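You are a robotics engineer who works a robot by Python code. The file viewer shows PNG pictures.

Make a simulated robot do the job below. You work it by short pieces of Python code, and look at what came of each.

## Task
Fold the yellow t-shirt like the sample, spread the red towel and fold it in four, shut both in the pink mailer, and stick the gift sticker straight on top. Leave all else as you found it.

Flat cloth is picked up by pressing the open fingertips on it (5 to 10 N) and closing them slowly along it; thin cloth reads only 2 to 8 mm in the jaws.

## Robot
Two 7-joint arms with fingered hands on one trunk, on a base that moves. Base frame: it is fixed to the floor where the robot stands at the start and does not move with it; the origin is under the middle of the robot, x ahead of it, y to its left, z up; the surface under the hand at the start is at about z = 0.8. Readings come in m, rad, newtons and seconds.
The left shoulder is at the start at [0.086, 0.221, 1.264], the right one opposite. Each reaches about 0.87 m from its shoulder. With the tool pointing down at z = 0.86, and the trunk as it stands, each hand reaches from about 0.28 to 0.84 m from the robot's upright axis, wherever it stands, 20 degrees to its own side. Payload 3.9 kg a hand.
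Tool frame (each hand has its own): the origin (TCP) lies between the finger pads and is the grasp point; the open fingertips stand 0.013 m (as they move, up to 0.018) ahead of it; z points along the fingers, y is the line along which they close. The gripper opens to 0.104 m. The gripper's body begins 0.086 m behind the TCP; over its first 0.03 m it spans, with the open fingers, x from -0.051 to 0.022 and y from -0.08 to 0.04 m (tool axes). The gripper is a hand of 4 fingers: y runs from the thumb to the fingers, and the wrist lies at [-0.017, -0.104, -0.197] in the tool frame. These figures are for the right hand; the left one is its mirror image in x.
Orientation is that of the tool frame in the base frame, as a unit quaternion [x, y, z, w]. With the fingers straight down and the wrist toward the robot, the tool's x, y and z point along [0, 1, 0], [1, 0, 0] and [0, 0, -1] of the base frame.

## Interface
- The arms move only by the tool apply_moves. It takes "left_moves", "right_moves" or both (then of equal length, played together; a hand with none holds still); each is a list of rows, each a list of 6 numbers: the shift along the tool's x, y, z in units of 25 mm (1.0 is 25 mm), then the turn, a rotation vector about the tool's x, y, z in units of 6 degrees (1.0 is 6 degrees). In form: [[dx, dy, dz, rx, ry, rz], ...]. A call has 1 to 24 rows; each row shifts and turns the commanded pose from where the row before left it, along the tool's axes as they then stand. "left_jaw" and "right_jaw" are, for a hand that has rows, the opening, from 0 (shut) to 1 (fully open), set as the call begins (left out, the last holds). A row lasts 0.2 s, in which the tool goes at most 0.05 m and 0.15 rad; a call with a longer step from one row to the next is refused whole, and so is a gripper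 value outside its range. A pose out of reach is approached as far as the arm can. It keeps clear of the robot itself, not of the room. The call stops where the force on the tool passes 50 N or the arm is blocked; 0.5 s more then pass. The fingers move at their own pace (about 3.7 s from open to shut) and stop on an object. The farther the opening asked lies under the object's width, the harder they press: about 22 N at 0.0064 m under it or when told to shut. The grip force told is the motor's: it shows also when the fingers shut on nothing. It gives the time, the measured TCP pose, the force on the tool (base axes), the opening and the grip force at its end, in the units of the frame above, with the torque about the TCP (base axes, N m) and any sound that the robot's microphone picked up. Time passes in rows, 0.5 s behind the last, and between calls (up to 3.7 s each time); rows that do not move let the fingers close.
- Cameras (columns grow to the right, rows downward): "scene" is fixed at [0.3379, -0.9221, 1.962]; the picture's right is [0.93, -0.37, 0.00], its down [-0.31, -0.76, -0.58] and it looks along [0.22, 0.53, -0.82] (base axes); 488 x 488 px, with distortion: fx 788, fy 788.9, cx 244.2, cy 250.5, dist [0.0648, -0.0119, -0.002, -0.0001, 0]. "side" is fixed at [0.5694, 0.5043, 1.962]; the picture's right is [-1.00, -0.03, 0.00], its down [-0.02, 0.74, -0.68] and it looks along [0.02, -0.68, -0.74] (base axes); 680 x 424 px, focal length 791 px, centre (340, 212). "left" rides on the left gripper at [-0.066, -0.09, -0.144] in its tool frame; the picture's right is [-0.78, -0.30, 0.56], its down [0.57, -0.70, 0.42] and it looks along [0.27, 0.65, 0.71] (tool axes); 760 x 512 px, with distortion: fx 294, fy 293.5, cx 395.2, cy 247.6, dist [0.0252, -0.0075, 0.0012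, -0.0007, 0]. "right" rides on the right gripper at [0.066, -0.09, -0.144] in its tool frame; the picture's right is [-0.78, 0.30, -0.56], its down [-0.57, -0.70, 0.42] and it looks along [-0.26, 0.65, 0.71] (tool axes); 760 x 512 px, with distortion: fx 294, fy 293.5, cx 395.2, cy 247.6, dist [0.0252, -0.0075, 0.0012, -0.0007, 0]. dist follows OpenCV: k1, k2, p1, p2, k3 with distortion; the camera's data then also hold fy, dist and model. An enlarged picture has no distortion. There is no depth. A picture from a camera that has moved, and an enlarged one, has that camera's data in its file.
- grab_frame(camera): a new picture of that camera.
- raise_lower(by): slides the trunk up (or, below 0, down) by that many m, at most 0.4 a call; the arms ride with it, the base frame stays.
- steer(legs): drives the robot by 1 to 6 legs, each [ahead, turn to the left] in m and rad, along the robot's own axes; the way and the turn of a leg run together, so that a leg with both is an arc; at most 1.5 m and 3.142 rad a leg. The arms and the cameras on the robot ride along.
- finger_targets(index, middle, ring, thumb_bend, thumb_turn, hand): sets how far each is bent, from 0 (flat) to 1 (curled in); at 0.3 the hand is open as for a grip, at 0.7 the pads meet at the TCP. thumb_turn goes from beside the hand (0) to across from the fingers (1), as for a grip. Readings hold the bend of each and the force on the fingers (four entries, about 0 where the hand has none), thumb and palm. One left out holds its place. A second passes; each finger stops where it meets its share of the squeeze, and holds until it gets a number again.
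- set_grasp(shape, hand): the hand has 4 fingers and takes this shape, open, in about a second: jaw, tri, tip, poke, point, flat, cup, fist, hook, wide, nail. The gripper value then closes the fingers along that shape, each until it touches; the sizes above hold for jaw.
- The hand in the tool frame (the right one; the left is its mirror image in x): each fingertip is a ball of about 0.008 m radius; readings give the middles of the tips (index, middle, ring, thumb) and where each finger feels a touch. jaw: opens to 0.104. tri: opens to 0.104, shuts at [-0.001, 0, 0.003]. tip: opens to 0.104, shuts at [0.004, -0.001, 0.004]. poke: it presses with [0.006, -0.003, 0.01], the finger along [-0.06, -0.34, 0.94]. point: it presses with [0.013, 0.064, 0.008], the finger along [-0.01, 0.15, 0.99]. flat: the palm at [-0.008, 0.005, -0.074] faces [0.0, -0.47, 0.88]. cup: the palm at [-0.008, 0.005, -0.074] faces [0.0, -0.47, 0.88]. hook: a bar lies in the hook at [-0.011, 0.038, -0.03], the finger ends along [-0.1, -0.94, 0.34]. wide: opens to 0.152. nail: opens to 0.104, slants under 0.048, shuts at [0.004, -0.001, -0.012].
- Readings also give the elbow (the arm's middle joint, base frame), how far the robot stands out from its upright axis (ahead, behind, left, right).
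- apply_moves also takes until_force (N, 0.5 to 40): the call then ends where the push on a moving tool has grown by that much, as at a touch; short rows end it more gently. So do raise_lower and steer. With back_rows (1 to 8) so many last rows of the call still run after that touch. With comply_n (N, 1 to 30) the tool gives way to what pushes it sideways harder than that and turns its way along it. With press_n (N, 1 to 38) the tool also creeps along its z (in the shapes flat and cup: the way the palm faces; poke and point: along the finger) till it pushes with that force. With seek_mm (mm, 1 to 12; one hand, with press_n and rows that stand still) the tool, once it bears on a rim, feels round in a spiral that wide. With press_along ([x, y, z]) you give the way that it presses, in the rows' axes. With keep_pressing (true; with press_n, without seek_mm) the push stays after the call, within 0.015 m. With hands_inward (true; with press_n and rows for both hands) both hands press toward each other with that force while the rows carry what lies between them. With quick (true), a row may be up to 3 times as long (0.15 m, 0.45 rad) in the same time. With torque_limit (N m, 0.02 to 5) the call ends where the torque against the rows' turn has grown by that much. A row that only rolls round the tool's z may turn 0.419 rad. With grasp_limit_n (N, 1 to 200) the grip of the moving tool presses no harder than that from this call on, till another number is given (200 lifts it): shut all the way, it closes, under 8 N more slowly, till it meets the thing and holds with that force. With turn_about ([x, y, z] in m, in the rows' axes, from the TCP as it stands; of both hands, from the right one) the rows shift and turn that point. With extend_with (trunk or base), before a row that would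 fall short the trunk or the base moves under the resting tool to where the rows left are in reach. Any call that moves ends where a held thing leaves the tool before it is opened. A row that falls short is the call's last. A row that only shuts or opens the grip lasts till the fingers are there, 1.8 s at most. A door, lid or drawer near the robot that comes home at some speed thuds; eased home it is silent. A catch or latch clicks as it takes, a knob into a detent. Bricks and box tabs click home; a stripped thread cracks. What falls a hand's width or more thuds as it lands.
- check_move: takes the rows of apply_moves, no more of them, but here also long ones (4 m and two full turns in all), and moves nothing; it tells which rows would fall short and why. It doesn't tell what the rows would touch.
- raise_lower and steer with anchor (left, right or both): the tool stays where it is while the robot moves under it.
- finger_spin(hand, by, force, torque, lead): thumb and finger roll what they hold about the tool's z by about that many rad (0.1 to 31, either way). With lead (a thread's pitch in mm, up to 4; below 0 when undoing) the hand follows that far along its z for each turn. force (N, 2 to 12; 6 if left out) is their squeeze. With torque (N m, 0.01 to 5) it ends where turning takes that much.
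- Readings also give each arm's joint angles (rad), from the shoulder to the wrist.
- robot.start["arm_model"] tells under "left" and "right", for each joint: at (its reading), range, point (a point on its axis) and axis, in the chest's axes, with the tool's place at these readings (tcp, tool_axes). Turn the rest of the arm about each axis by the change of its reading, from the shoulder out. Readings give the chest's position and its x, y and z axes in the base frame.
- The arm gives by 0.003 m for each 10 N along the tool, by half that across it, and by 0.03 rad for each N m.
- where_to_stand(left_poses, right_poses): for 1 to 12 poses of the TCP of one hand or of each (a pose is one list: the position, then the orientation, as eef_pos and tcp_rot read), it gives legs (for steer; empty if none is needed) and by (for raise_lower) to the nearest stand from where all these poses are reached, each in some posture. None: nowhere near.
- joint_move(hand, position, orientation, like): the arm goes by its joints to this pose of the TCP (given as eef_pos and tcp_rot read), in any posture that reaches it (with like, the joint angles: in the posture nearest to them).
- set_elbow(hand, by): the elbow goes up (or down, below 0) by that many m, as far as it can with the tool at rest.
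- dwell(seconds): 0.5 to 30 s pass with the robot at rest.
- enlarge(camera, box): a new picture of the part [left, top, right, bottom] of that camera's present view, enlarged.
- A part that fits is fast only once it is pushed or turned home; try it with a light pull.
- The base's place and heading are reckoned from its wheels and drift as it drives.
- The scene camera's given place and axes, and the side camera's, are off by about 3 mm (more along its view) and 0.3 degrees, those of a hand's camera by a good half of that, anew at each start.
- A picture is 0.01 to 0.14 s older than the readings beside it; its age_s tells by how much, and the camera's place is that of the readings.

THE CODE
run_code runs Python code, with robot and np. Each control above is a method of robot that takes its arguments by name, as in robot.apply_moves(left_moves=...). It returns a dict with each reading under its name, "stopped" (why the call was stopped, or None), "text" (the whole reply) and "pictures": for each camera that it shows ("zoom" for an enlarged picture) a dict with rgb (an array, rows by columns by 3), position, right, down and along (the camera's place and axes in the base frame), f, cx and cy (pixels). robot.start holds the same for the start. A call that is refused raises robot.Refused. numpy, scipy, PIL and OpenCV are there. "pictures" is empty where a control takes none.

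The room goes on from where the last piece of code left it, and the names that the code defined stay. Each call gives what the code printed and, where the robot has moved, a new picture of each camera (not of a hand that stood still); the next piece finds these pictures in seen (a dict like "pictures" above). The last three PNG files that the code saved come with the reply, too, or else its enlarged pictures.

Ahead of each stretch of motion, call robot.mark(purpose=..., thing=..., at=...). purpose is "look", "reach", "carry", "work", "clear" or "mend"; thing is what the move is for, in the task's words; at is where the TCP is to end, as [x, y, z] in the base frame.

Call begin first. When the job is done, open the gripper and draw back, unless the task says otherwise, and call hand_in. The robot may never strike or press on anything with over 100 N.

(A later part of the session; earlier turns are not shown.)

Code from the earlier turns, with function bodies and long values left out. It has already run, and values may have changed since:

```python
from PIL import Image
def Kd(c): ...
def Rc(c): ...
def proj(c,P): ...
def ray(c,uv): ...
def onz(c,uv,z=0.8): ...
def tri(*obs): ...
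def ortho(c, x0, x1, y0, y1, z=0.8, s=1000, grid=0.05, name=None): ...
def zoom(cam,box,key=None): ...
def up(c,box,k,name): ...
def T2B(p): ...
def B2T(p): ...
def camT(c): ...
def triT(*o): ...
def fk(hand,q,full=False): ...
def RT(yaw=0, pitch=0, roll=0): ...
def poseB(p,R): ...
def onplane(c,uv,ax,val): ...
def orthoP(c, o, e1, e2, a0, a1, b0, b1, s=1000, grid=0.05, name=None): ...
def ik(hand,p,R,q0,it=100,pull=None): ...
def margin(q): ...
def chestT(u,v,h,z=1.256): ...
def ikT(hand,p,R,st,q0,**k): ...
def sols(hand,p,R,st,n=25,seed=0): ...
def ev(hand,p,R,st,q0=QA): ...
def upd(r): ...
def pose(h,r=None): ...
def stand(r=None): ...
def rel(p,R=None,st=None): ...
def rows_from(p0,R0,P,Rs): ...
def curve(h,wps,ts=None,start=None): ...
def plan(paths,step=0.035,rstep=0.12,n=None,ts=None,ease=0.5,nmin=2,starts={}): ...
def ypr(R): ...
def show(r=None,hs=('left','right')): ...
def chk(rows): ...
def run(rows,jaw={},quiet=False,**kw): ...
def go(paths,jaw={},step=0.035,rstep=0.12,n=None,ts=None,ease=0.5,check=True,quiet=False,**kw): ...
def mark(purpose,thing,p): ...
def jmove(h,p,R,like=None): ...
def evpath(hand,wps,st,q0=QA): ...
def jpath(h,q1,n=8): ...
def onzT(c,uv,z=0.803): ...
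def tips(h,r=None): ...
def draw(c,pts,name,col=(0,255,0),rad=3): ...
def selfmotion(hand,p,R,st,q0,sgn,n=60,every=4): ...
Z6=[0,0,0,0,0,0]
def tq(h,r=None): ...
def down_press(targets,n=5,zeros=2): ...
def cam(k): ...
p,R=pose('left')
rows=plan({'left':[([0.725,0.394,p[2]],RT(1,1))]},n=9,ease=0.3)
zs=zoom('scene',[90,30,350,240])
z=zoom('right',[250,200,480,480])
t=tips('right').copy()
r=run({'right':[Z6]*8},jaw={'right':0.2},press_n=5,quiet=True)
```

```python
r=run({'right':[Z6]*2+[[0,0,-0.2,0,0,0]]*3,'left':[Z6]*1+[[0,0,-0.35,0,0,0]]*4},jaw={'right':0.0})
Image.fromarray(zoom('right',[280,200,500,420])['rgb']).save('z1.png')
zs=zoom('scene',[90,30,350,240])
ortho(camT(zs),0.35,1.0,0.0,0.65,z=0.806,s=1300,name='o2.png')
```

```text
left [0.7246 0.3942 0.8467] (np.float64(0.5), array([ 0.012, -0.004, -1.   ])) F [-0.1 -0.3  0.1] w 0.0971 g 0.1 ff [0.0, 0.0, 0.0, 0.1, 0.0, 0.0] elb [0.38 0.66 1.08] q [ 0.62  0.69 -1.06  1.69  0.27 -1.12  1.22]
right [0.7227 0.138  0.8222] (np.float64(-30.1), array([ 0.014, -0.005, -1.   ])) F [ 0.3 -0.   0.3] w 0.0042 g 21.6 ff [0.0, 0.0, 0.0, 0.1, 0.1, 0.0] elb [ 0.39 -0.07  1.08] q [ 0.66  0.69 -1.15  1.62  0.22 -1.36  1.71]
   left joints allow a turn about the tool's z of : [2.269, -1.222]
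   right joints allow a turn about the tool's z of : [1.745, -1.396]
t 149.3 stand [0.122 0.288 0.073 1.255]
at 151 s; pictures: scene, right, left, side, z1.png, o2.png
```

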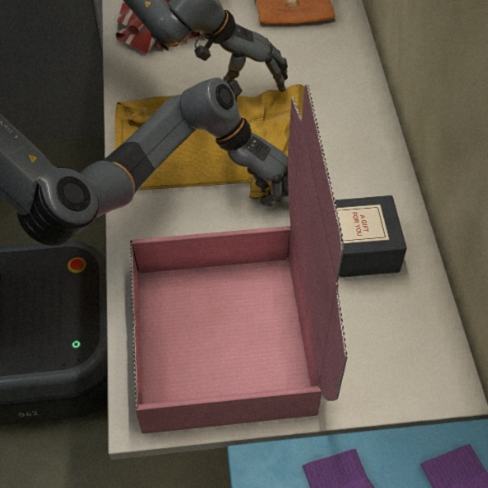

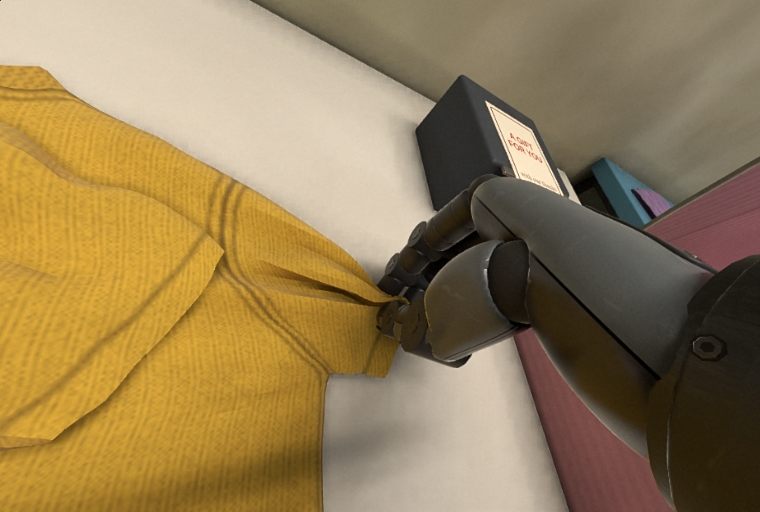

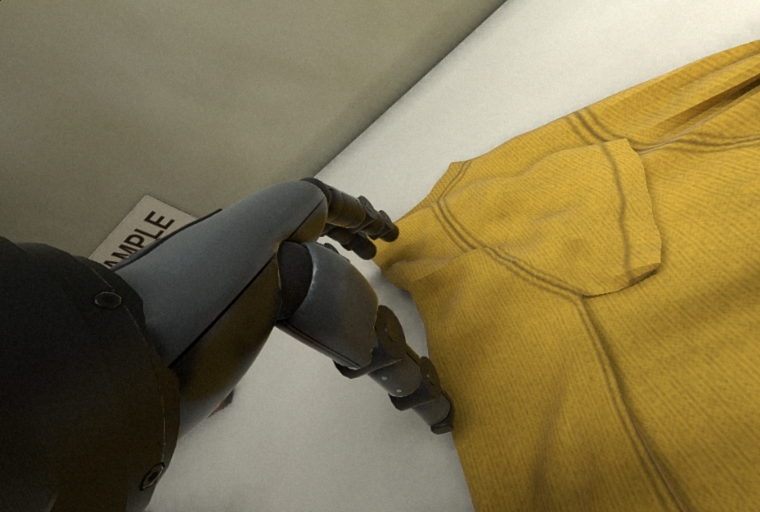

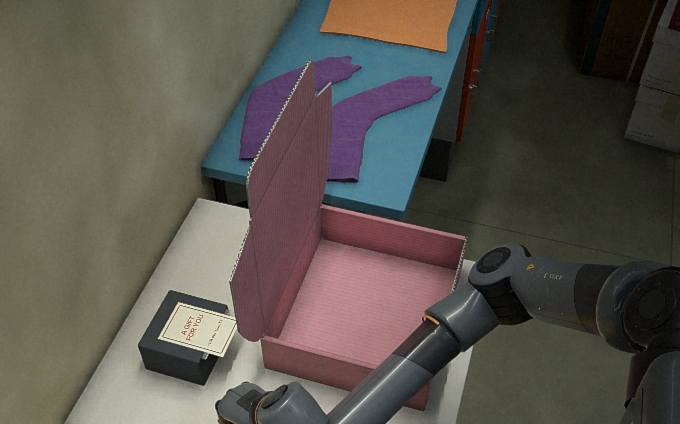

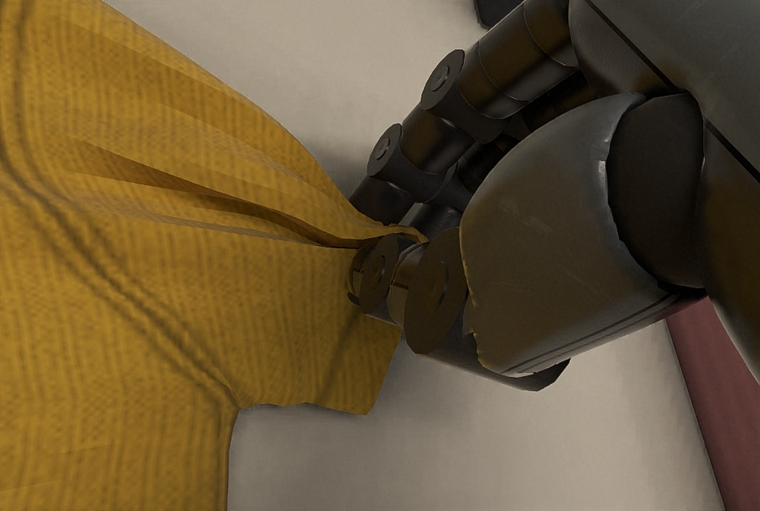

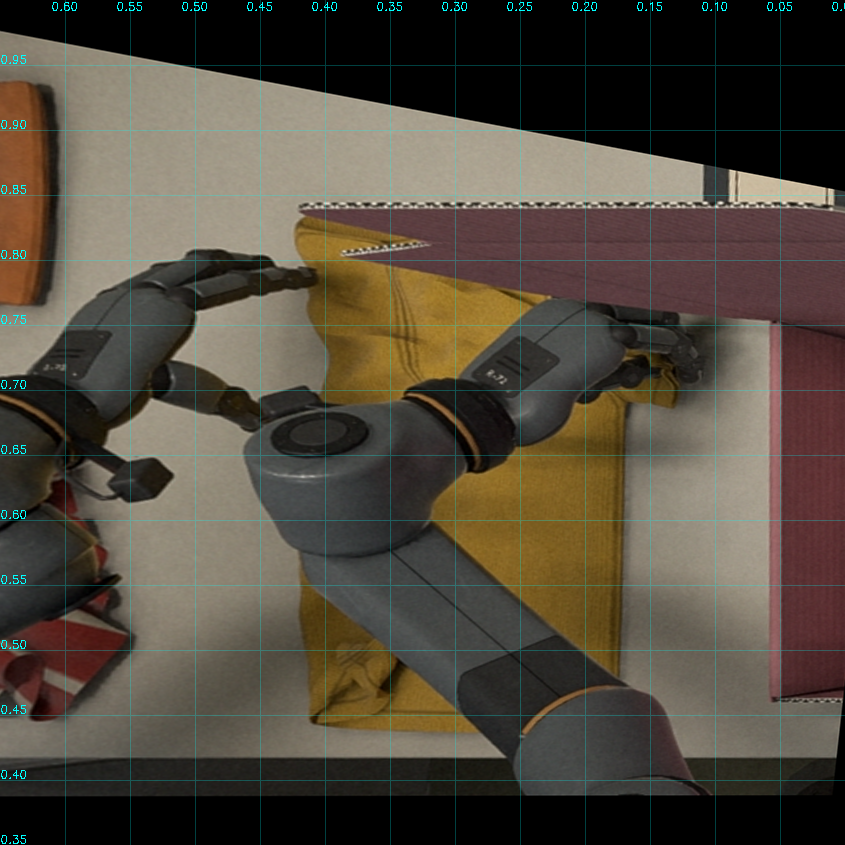

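```python
mark('reach','yellow t-shirt',[0.478,0.191,0.826])
r=go({'left':[([0.69,0.385,0.875],RT(-2,1)),([0.53,0.28,0.875],RT(-5,1))]},step=0.04,quiet=True)
r=upd(robot.set_grasp(shape='tri',hand='left'))
r=go({'left':[([0.485,0.205,0.85],RT(-5,1)),([0.478,0.191,0.828],RT(-5,1))]},n=7,jaw={'left':0.66})
print(r['left_fingertips'],tips('left'))
z=zoom('left',[300,190,560,470]); t=tips('left').copy(); t[:,2]=0.804; draw(z,t,'d1.png',rad=10)
ortho(camT(cam('left')),0.39,0.65,0.1,0.3,z=0.804,s=3000,grid=0.02,name='o1.png')
```

```text
left [0.4776 0.1903 0.828 ] (np.float64(-5.2), array([ 0.017, -0.004, -1.   ])) F [ 0.2  0.2 -0.4] w 0.0686 g 0.1 ff [0.0, 0.1, 0.0, 0.0, 0.0, 0.0] elb [0.33 0.56 1.  ] q [ 0.48  0.3  -1.49  1.9  -0.19 -1.58  1.54]
right [0.7227 0.1381 0.8221] (np.float64(-30.1), array([ 0.014, -0.005, -1.   ])) F [0.6 0.1 0.1] w 0.0036 g 22.0 ff [0.0, 0.0, 0.0, 0.1, 0.1, 0.0] elb [ 0.39 -0.07  1.08] q [ 0.66  0.69 -1.15  1.62  0.22 -1.36  1.71]
   left joints allow a turn about the tool's z of : [1.745, -0.698]
t 158.9 stand [0.122 0.288 0.073 1.254]
[[-0.0112, 0.043, 0.0038], [0.0107, 0.0424, 0.0032], [0.0297, -0.0067, -0.0537], [0.0001, -0.043, 0.0028]] [[0.5195 0.1753 0.825 ]
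 [0.5208 0.1972 0.8255]
 [0.4727 0.2208 0.8815]
 [0.4348 0.1943 0.8244]]
at 159 s; pictures: scene, left, side, d1.png, o1.png
```

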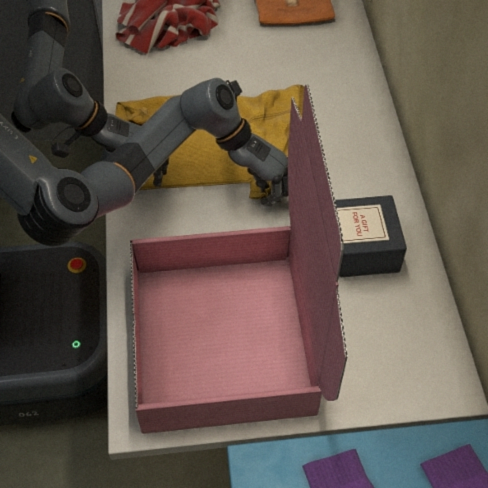

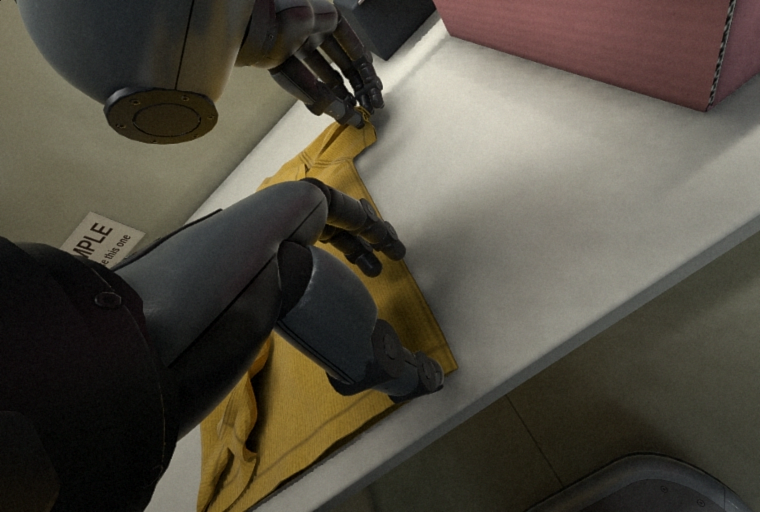

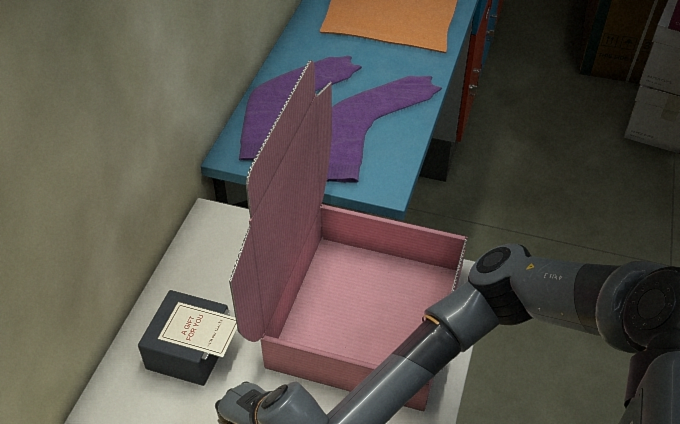

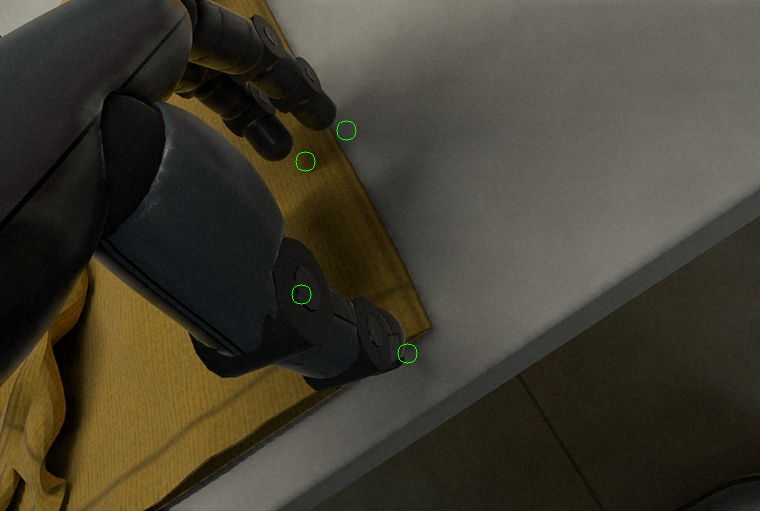

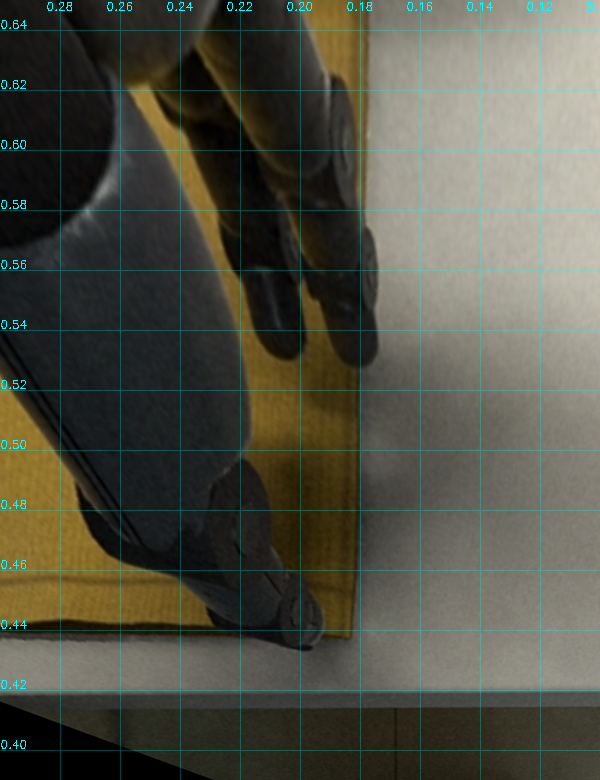

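```python
mark('work','yellow t-shirt',[0.51,0.196,0.813])
r=go({'left':[([0.484,0.197,0.822],RT(-2,1))]},n=2,quiet=True)
r=down_press({'left':([0.484,0.197,0.816],RT(-2,1))},n=5,zeros=2); show(r,['left']); print(tq('left'))
r=run({'left':[[0,0.026/9/0.025,0,0,0,0]]*9},jaw={'left':0.2},press_n=5,quiet=True); show(r,['left'])
Image.fromarray(zoom('left',[310,200,510,400])['rgb']).save('z1.png')
```

```text
left [0.4847 0.1964 0.8142] (np.float64(-1.9), array([ 0.011, -0.006, -1.   ])) F [0.7 0.9 6.5] w 0.0682 g 0.1 ff [0.1, 0.0, 0.0, 0.0, 0.0, 0.1] elb [0.33 0.56 1.  ] q [ 0.45  0.3  -1.48  1.85 -0.2  -1.56  1.58]
   left_mean force : [0.75, 0.58, 6.96]
   right_mean force : [0.1, -0.15, 0.21]
   left joints allow a turn about the tool's z of : [1.745, -0.698]
t 161.3 stand [0.122 0.288 0.073 1.254]
(array([ 0.9 ,  0.72, -6.5 ]), array([0.231, 0.   , 0.029]))
left [0.5104 0.1953 0.8139] (np.float64(-1.9), array([ 0.015, -0.007, -1.   ])) F [-1.1 -0.3  8.2] w 0.0091 g 0.2 ff [0.0, 0.0, 0.0, 0.0, 0.0, 0.0] elb [0.34 0.56 1.  ] q [ 0.48  0.29 -1.44  1.8  -0.16 -1.52  1.55]
   left joints allow a turn about the tool's z of : [1.571, -0.698]
t 164.1 stand [0.122 0.288 0.073 1.254]
at 164 s; pictures: scene, left, side, z1.png
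```

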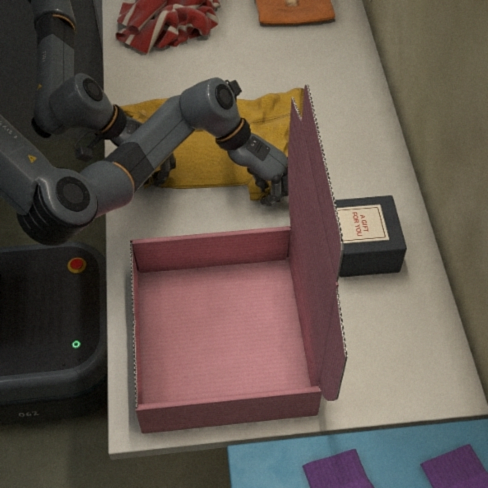

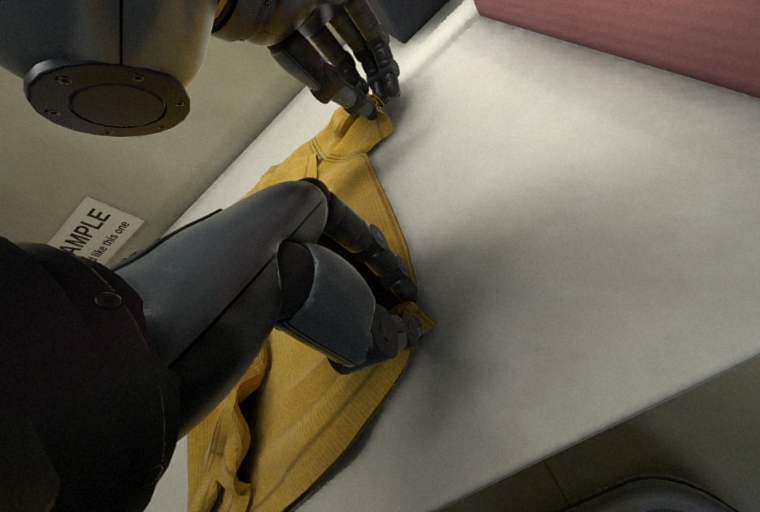

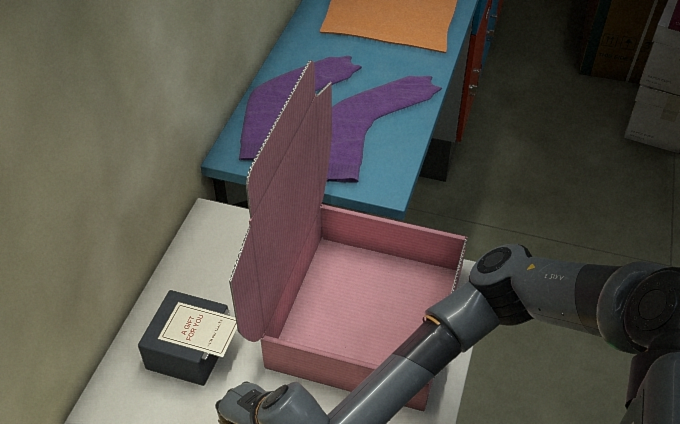

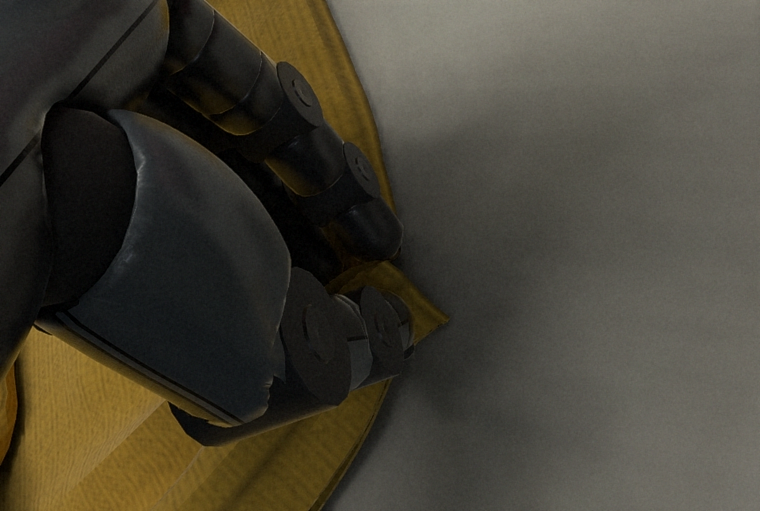

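```python
mark('mend','yellow t-shirt',[0.535,0.193,0.826])
r=go({'left':[([0.511,0.195,0.83],RT(-2,0)),([0.532,0.194,0.83],RT(-2,-1.5))]},n=9,jaw={'left':0.66},ts=[0.2,1])
z=zoom('left',[300,170,560,450]); t=tips('left').copy(); t[:,2]=0.804; draw(z,t[[0,1,3]],'d1.png',rad=10)
ortho(camT(cam('left')),0.39,0.7,0.1,0.35,z=0.804,s=2500,grid=0.02,name='o1.png')
```

```text
left [0.5322 0.1942 0.8261] (np.float64(-2.0), array([-0.023,  0.006, -1.   ])) F [-0.   0.1 -0.1] w 0.0667 g 0.1 ff [0.0, 0.0, 0.0, 0.0, 0.0, 0.0] elb [0.35 0.55 1.01] q [ 0.51  0.26 -1.36  1.79 -0.08 -1.54  1.48]
right [0.7226 0.1382 0.8224] (np.float64(-30.1), array([ 0.014, -0.005, -1.   ])) F [-0.1 -0.5  0.3] w 0.0036 g 21.7 ff [0.0, 0.0, 0.0, 0.0, 0.1, 0.1] elb [ 0.39 -0.07  1.08] q [ 0.66  0.69 -1.15  1.62  0.22 -1.37  1.71]
   left joints allow a turn about the tool's z of : [1.571, -0.349]
t 166.3 stand [0.122 0.288 0.073 1.254]
at 166 s; pictures: scene, left, side, d1.png, o1.png
```

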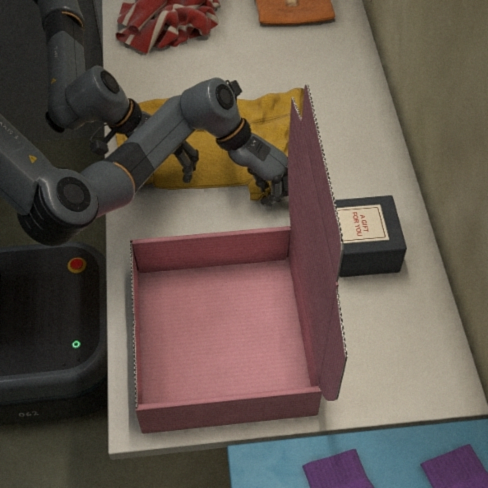

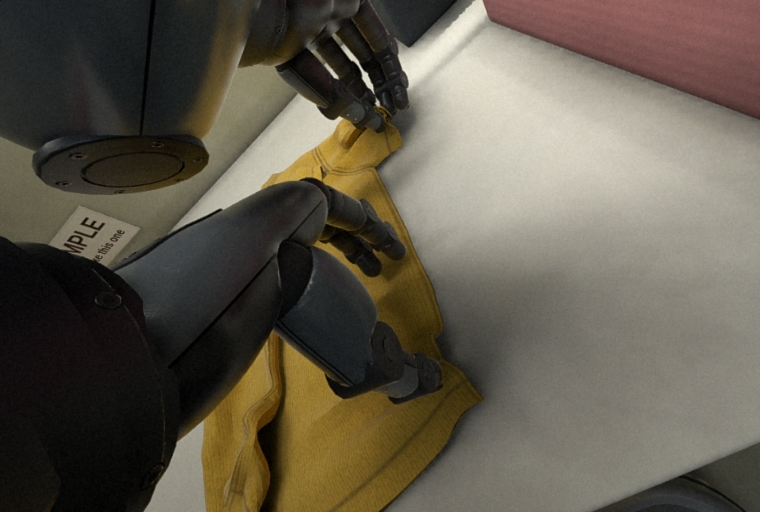

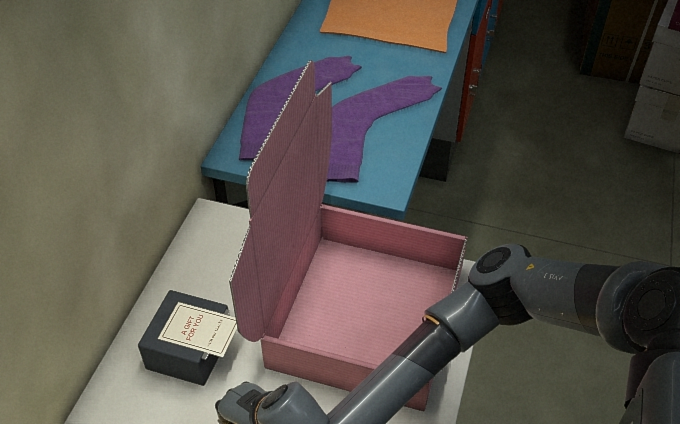

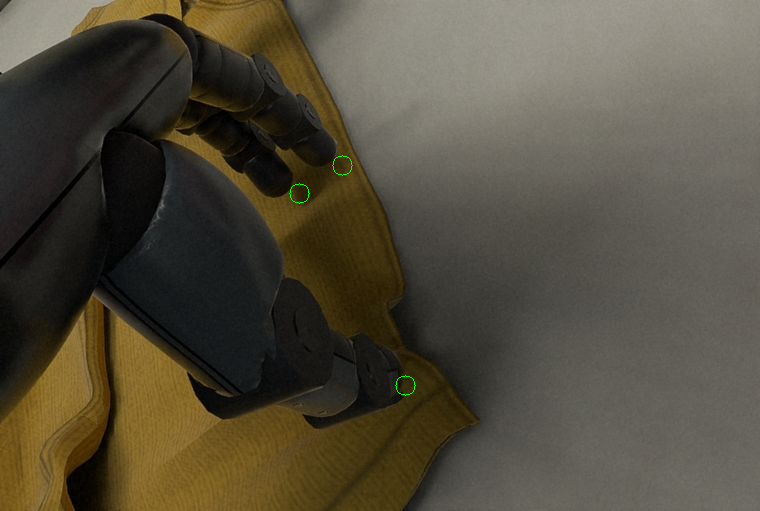

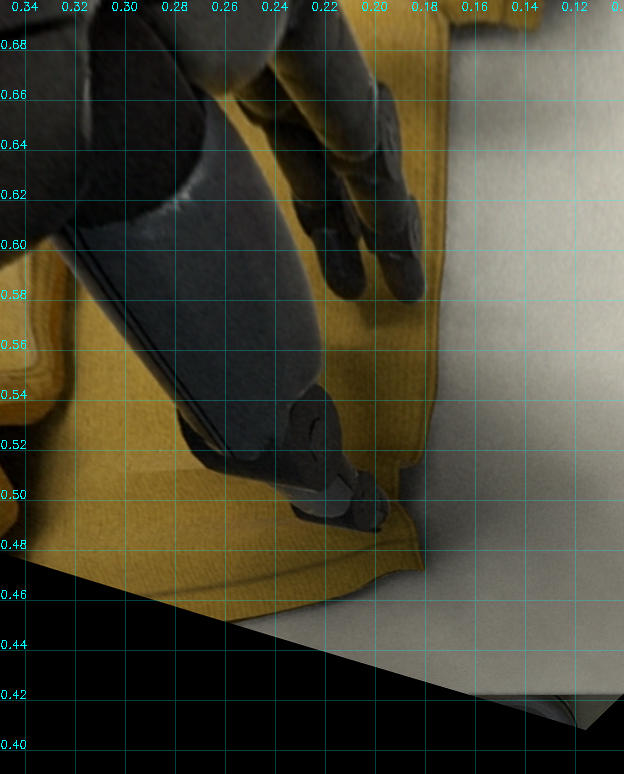

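```python
r=go({'left':[([0.509,0.193,0.825],RT(-2,-0.4))]},n=4,jaw={'left':0.47},quiet=True)
r=down_press({'left':([0.509,0.193,0.816],RT(-2,-0.4))},n=6,zeros=2); show(r,['left']); print(tq('left'))
r=run({'left':[[0,0.012/6/0.025,0,0,0,0]]*6},jaw={'left':0.2},press_n=6,quiet=True); show(r,['left']); print(tq('left'))
Image.fromarray(zoom('left',[310,200,510,400])['rgb']).save('z1.png')
```

```text
left [0.5088 0.1919 0.8139] (np.float64(-2.0), array([-0.002, -0.006, -1.   ])) F [0.4 0.7 9.1] w 0.0486 g 0.1 ff [0.0, 0.0, 0.0, 0.1, 0.0, 0.0] elb [0.34 0.55 1.  ] q [ 0.48  0.27 -1.43  1.79 -0.15 -1.53  1.54]
   left_mean force : [0.61, 0.29, 8.0]
   right_mean force : [-0.02, -0.27, 0.23]
   left joints allow a turn about the tool's z of : [1.571, -0.698]
t 168.7 stand [0.122 0.288 0.073 1.255]
(array([ 0.7 ,  0.37, -9.11]), array([ 0.034,  0.042, -0.02 ]))
left [0.5204 0.1918 0.8128] (np.float64(-1.9), array([-0.004, -0.005, -1.   ])) F [ 0.2 -0.5  8. ] w 0.0123 g 1.9 ff [0.0, 0.1, 0.0, 0.1, 0.0, 0.1] elb [0.34 0.55 1.01] q [ 0.49  0.27 -1.41  1.77 -0.13 -1.5   1.53]
   left joints allow a turn about the tool's z of : [1.571, -0.698]
t 170.4 stand [0.122 0.288 0.073 1.255]
(array([-0.49,  0.22, -8.  ]), array([ 0.016, -0.016, -0.   ]))
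at 171 s; pictures: scene, left, side, z1.png
```

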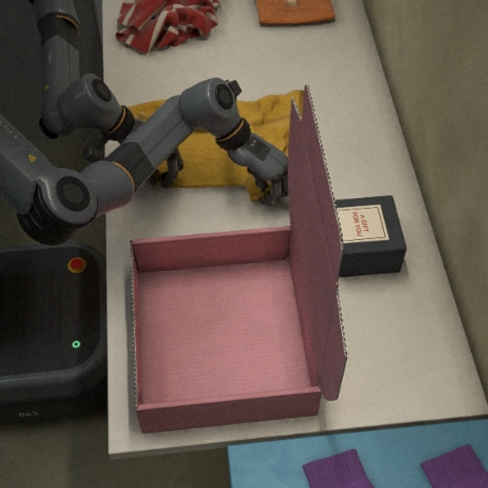

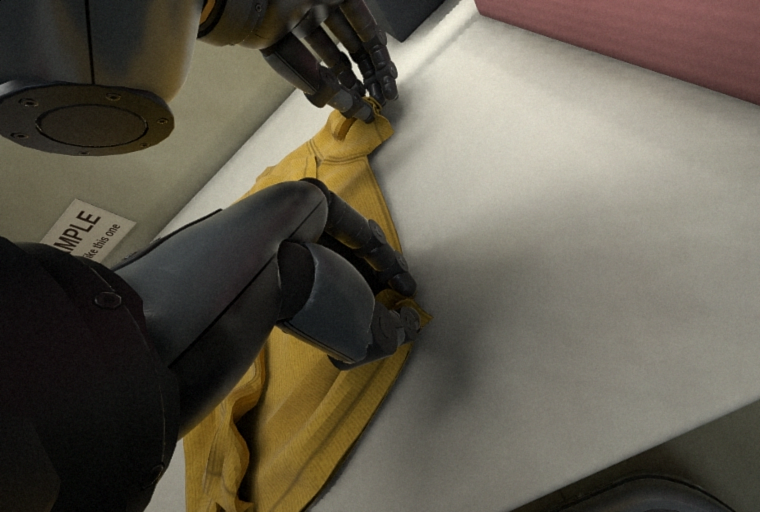

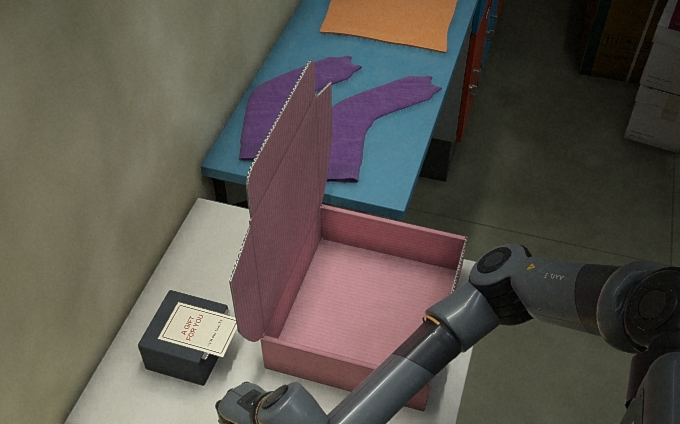

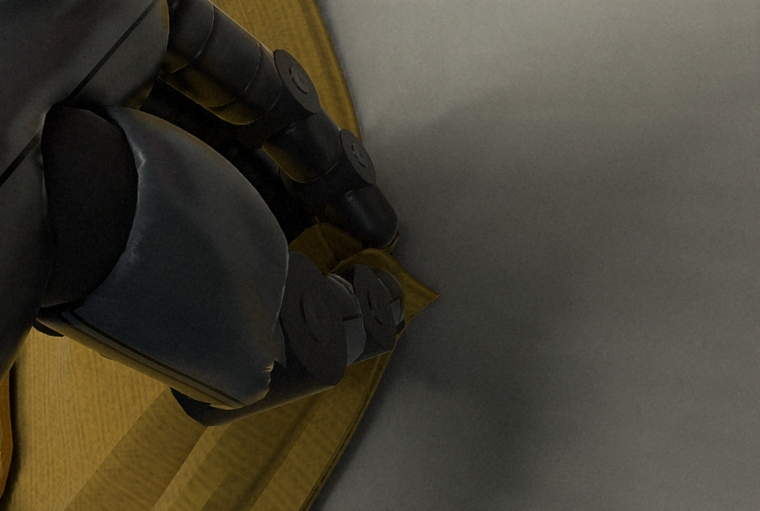

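```python
r=run({'left':[Z6]*2+[[0,0,-0.2,0,0,0]]*2},jaw={'left':0.0},quiet=True); show(r,['left'])
r=go({'left':[([0.515,0.2,0.842],RT(-2,0,-6))],'right':[([0.727,0.15,0.852],RT(-26,0,-6))]},n=5)
Image.fromarray(zoom('left',[300,60,560,420])['rgb']).save('z1.png')
```

```text
left [0.521  0.1918 0.819 ] (np.float64(-1.9), array([-0.007, -0.002, -1.   ])) F [ 0.4  0.  -0.1] w 0.0067 g 22.0 ff [0.0, 0.1, 0.1, 0.1, 0.1, 0.0] elb [0.34 0.55 1.01] q [ 0.49  0.27 -1.4   1.78 -0.12 -1.52  1.51]
   left joints allow a turn about the tool's z of : [1.571, -0.524]
t 173.7 stand [0.122 0.288 0.073 1.255]
left [0.5148 0.2002 0.8424] (np.float64(-2.0), array([-0.009, -0.102, -0.995])) F [ 0.6 -0.  -0.3] w 0.0067 g 21.8 ff [0.1, 0.0, 0.0, 0.1, 0.1, 0.0] elb [0.33 0.58 1.01] q [ 0.44  0.35 -1.36  1.92 -0.14 -1.48  1.52]
right [0.7267 0.1501 0.8519] (np.float64(-25.9), array([-0.038, -0.092, -0.995])) F [-0.2  0.2  0. ] w 0.0036 g 22.0 ff [0.0, 0.0, 0.0, 0.0, 0.0, 0.0] elb [ 0.4  -0.06  1.09] q [ 0.74  0.66 -1.15  1.63  0.29 -1.47  1.58]
   left joints allow a turn about the tool's z of : [1.571, -0.698]
   right joints allow a turn about the tool's z of : [1.571, -2.618]
t 175.3 stand [0.122 0.288 0.073 1.255]
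at 175 s; pictures: scene, right, left, side, z1.png
```

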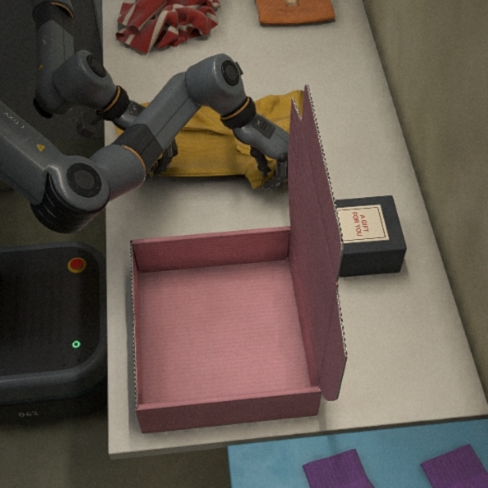

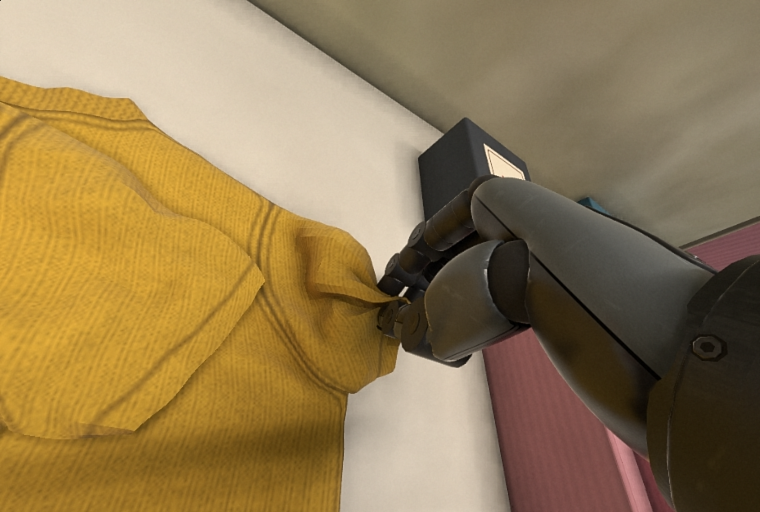

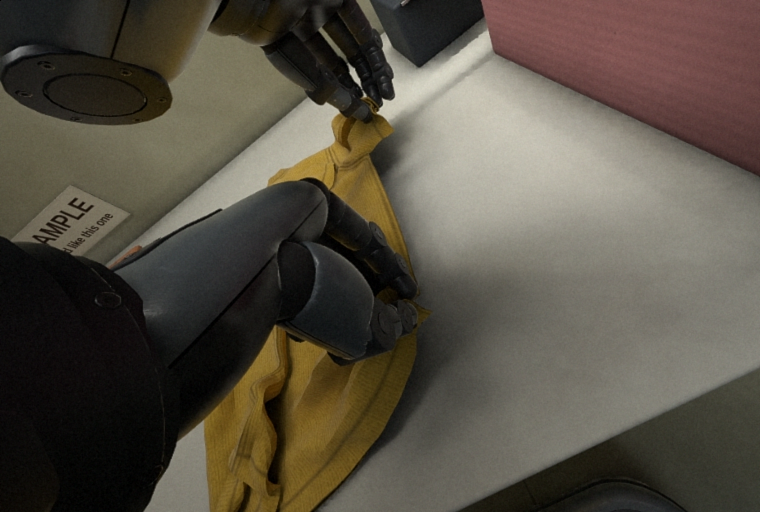

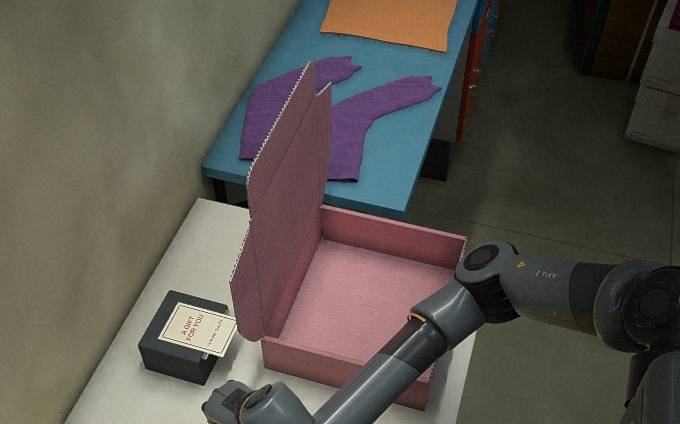

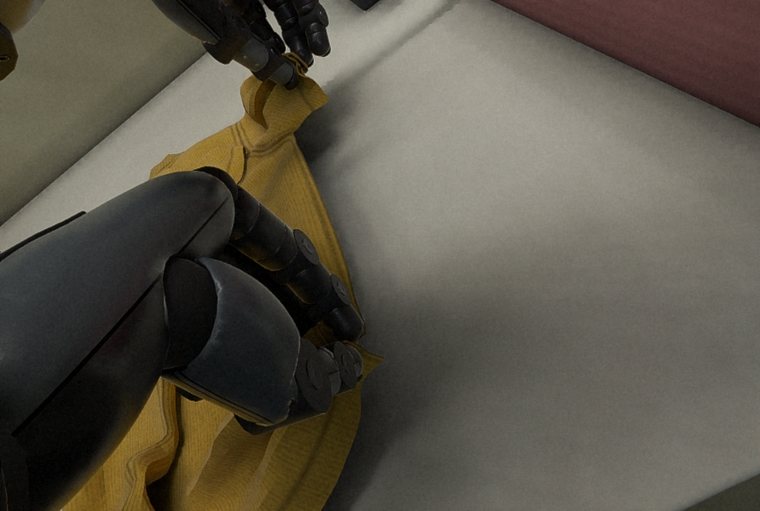

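```python
r=run({'left':[Z6]},grasp_limit_n=1.5,quiet=True)
r=go({'left':[([0.485,0.203,0.845],RT(-2,0,-10))],'right':[([0.735,0.15,0.868],RT(-22,0,-10))]},n=8)
Image.fromarray(zoom('left',[300,60,560,420])['rgb']).save('z1.png')
Image.fromarray(zoom('right',[250,180,520,450])['rgb']).save('z2.png')
```

```text
left [0.4858 0.2032 0.8446] (np.float64(-1.9), array([ 0.002, -0.171, -0.985])) F [ 3.  -0.5  0.3] w 0.0017 g 1.3 ff [0.0, 0.0, 0.0, 0.0, 0.0, 0.1] elb [0.31 0.59 1.  ] q [ 0.39  0.41 -1.4   2.01 -0.21 -1.45  1.59]
right [0.7348 0.1506 0.8675] (np.float64(-21.9), array([-0.069, -0.161, -0.984])) F [-2.3  0.8 -0.1] w 0.0032 g 21.5 ff [0.0, 0.1, 0.0, 0.0, 0.0, 0.1] elb [ 0.42 -0.06  1.1 ] q [ 0.79  0.65 -1.16  1.61  0.34 -1.5   1.47]
   left joints allow a turn about the tool's z of : [2.269, -0.873]
   right joints allow a turn about the tool's z of : [1.571, -2.443]
t 177.9 stand [0.122 0.288 0.073 1.254]
at 178 s; pictures: scene, right, left, side, z1.png, z2.png
```

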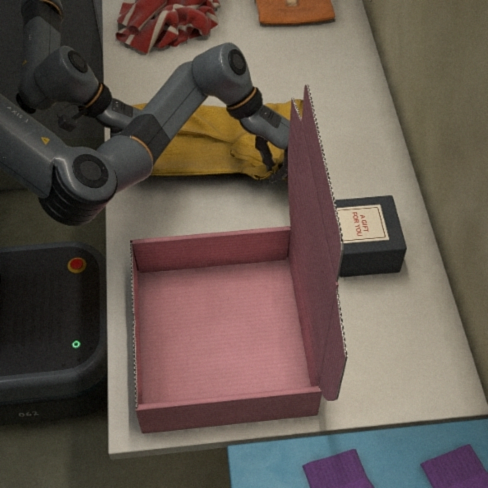

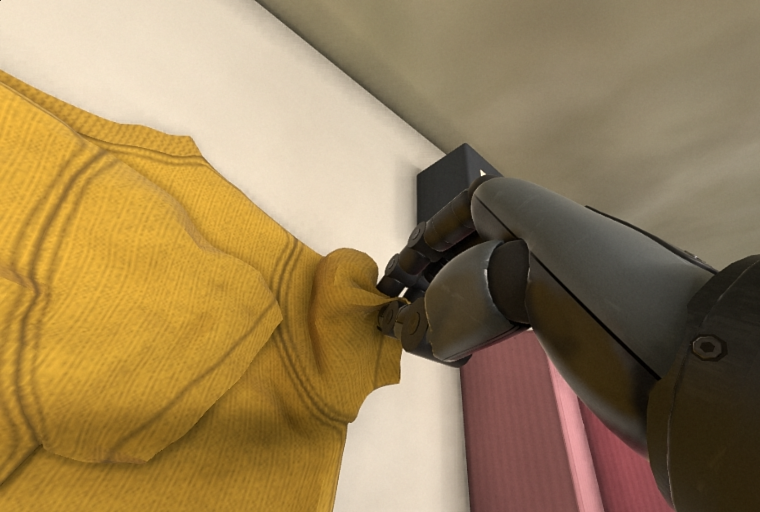

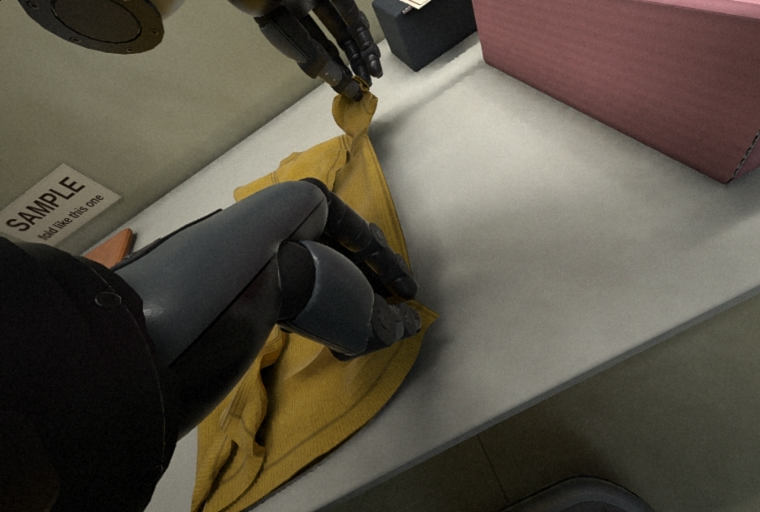

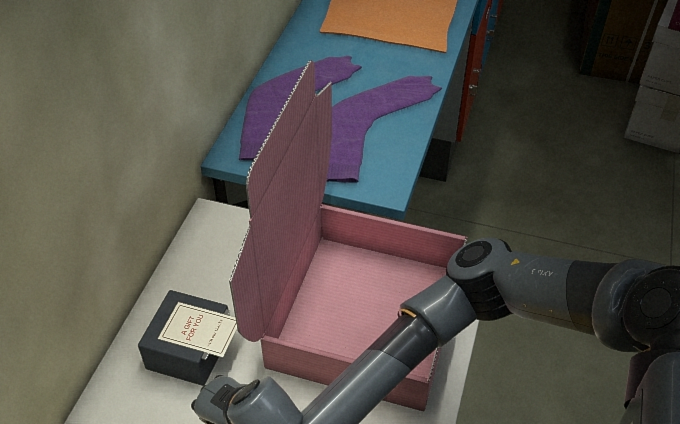

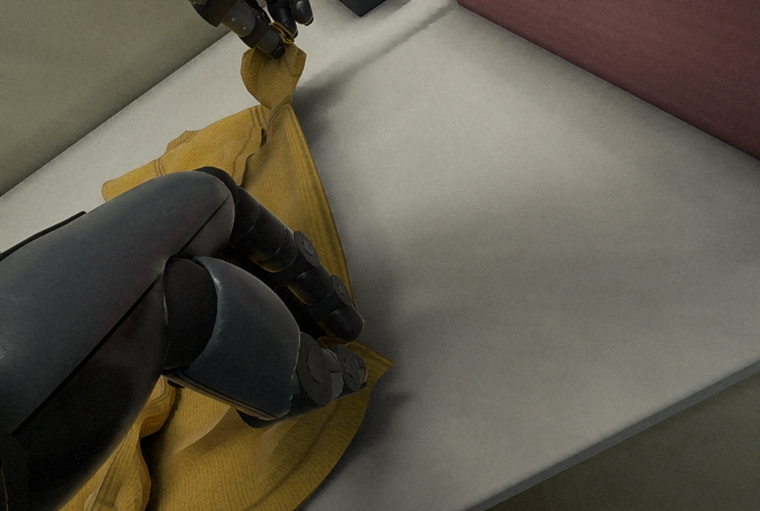

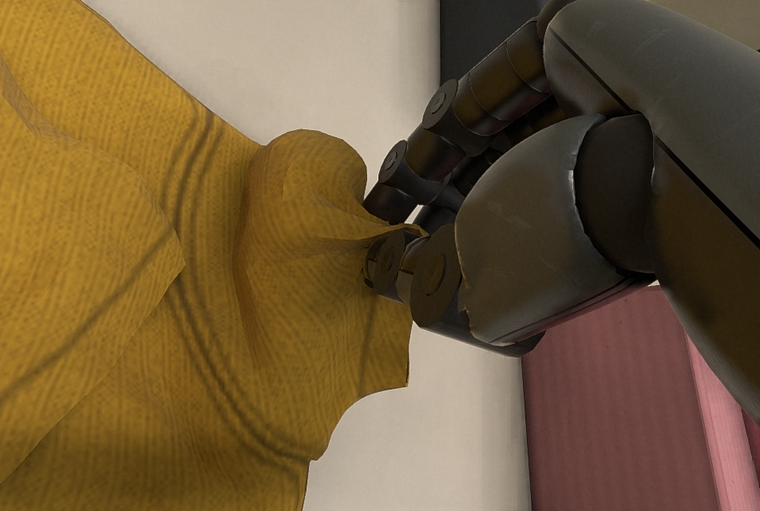

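```python
r=go({'left':[([0.467,0.203,0.845],RT(-2,0,-12))]},n=5,quiet=True); show(r)
if not r['stopped']:
    Image.fromarray(zoom('left',[320,220,500,400])['rgb']).save('z1.png')
    r=run({'left':[Z6]},grasp_limit_n=20,quiet=True)
    rows=plan({'right':[([0.752,0.146,0.872],RT(-20,0,-12))]},n=5)
    r=run(rows,grasp_limit_n=3)
    Image.fromarray(zoom('right',[250,180,520,480])['rgb']).save('z2.png')
```

```text
STOPPED: stopped in row 5 (left hand): the held thing left the tool; the commanded pose is now the measured one
left [0.4677 0.2037 0.8453] (np.float64(-1.9), array([-0.009, -0.208, -0.978])) F [0.1 0.  0. ] w 0.0009 g 1.3 ff [0.0, 0.0, 0.0, 0.0, 0.0, 0.1] elb [0.3 0.6 1. ] q [ 0.35  0.43 -1.42  2.05 -0.25 -1.44  1.61]
right [0.7353 0.1504 0.8686] (np.float64(-22.0), array([-0.067, -0.161, -0.985])) F [0.2 0.2 0.2] w 0.0029 g 21.7 ff [0.1, 0.0, 0.0, 0.0, 0.0, 0.0] elb [ 0.42 -0.06  1.1 ] q [ 0.79  0.65 -1.16  1.61  0.34 -1.5   1.47]
   left joints allow a turn about the tool's z of : [2.443, -1.047]
   stopped in row 5 (left hand) : the held thing left the tool; the commanded pose is now the measured one
t 179.4 stand [0.122 0.288 0.073 1.254]
at 179 s; pictures: scene, left, side
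```

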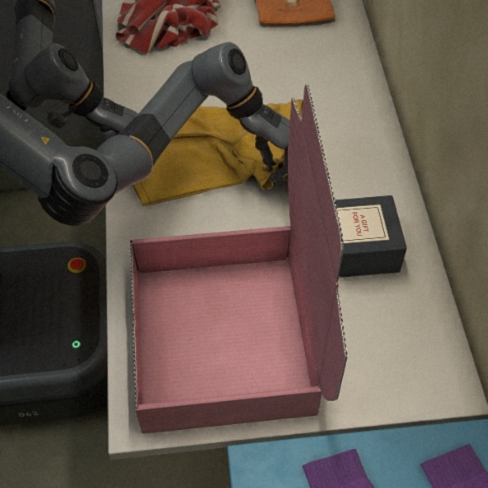

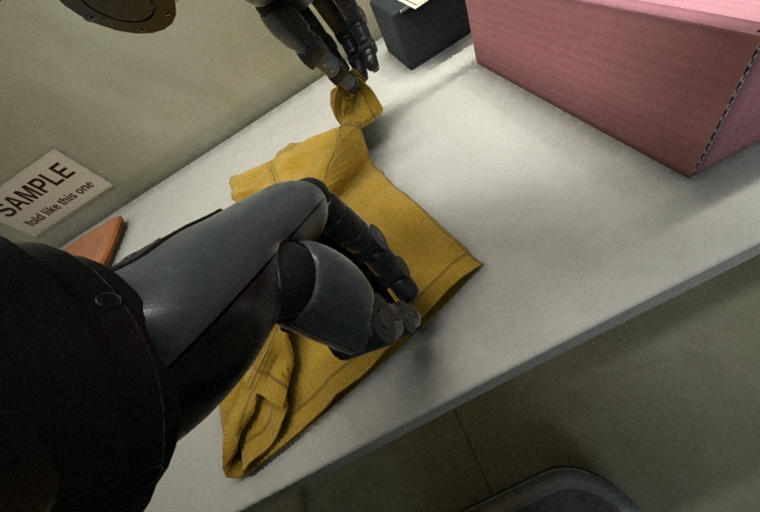

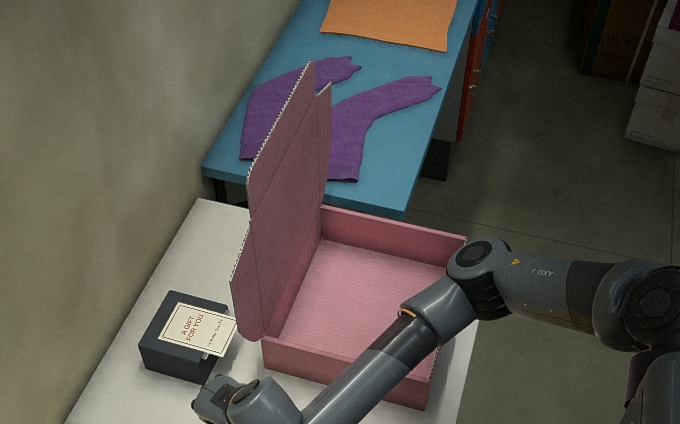

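```python
ortho(camT(cam('left')),0.39,0.9,0.05,0.5,z=0.804,s=1600,name='o1.png')
zs=zoom('scene',[90,30,350,240])
ortho(camT(zs),0.35,1.0,0.0,0.65,z=0.805,s=1300,name='o2.png')
ortho(camT(cam('right')),0.55,0.95,0.05,0.5,z=0.805,s=1600,name='o3.png')
```

```text
at 179 s; pictures: o1.png, o2.png, o3.png
```

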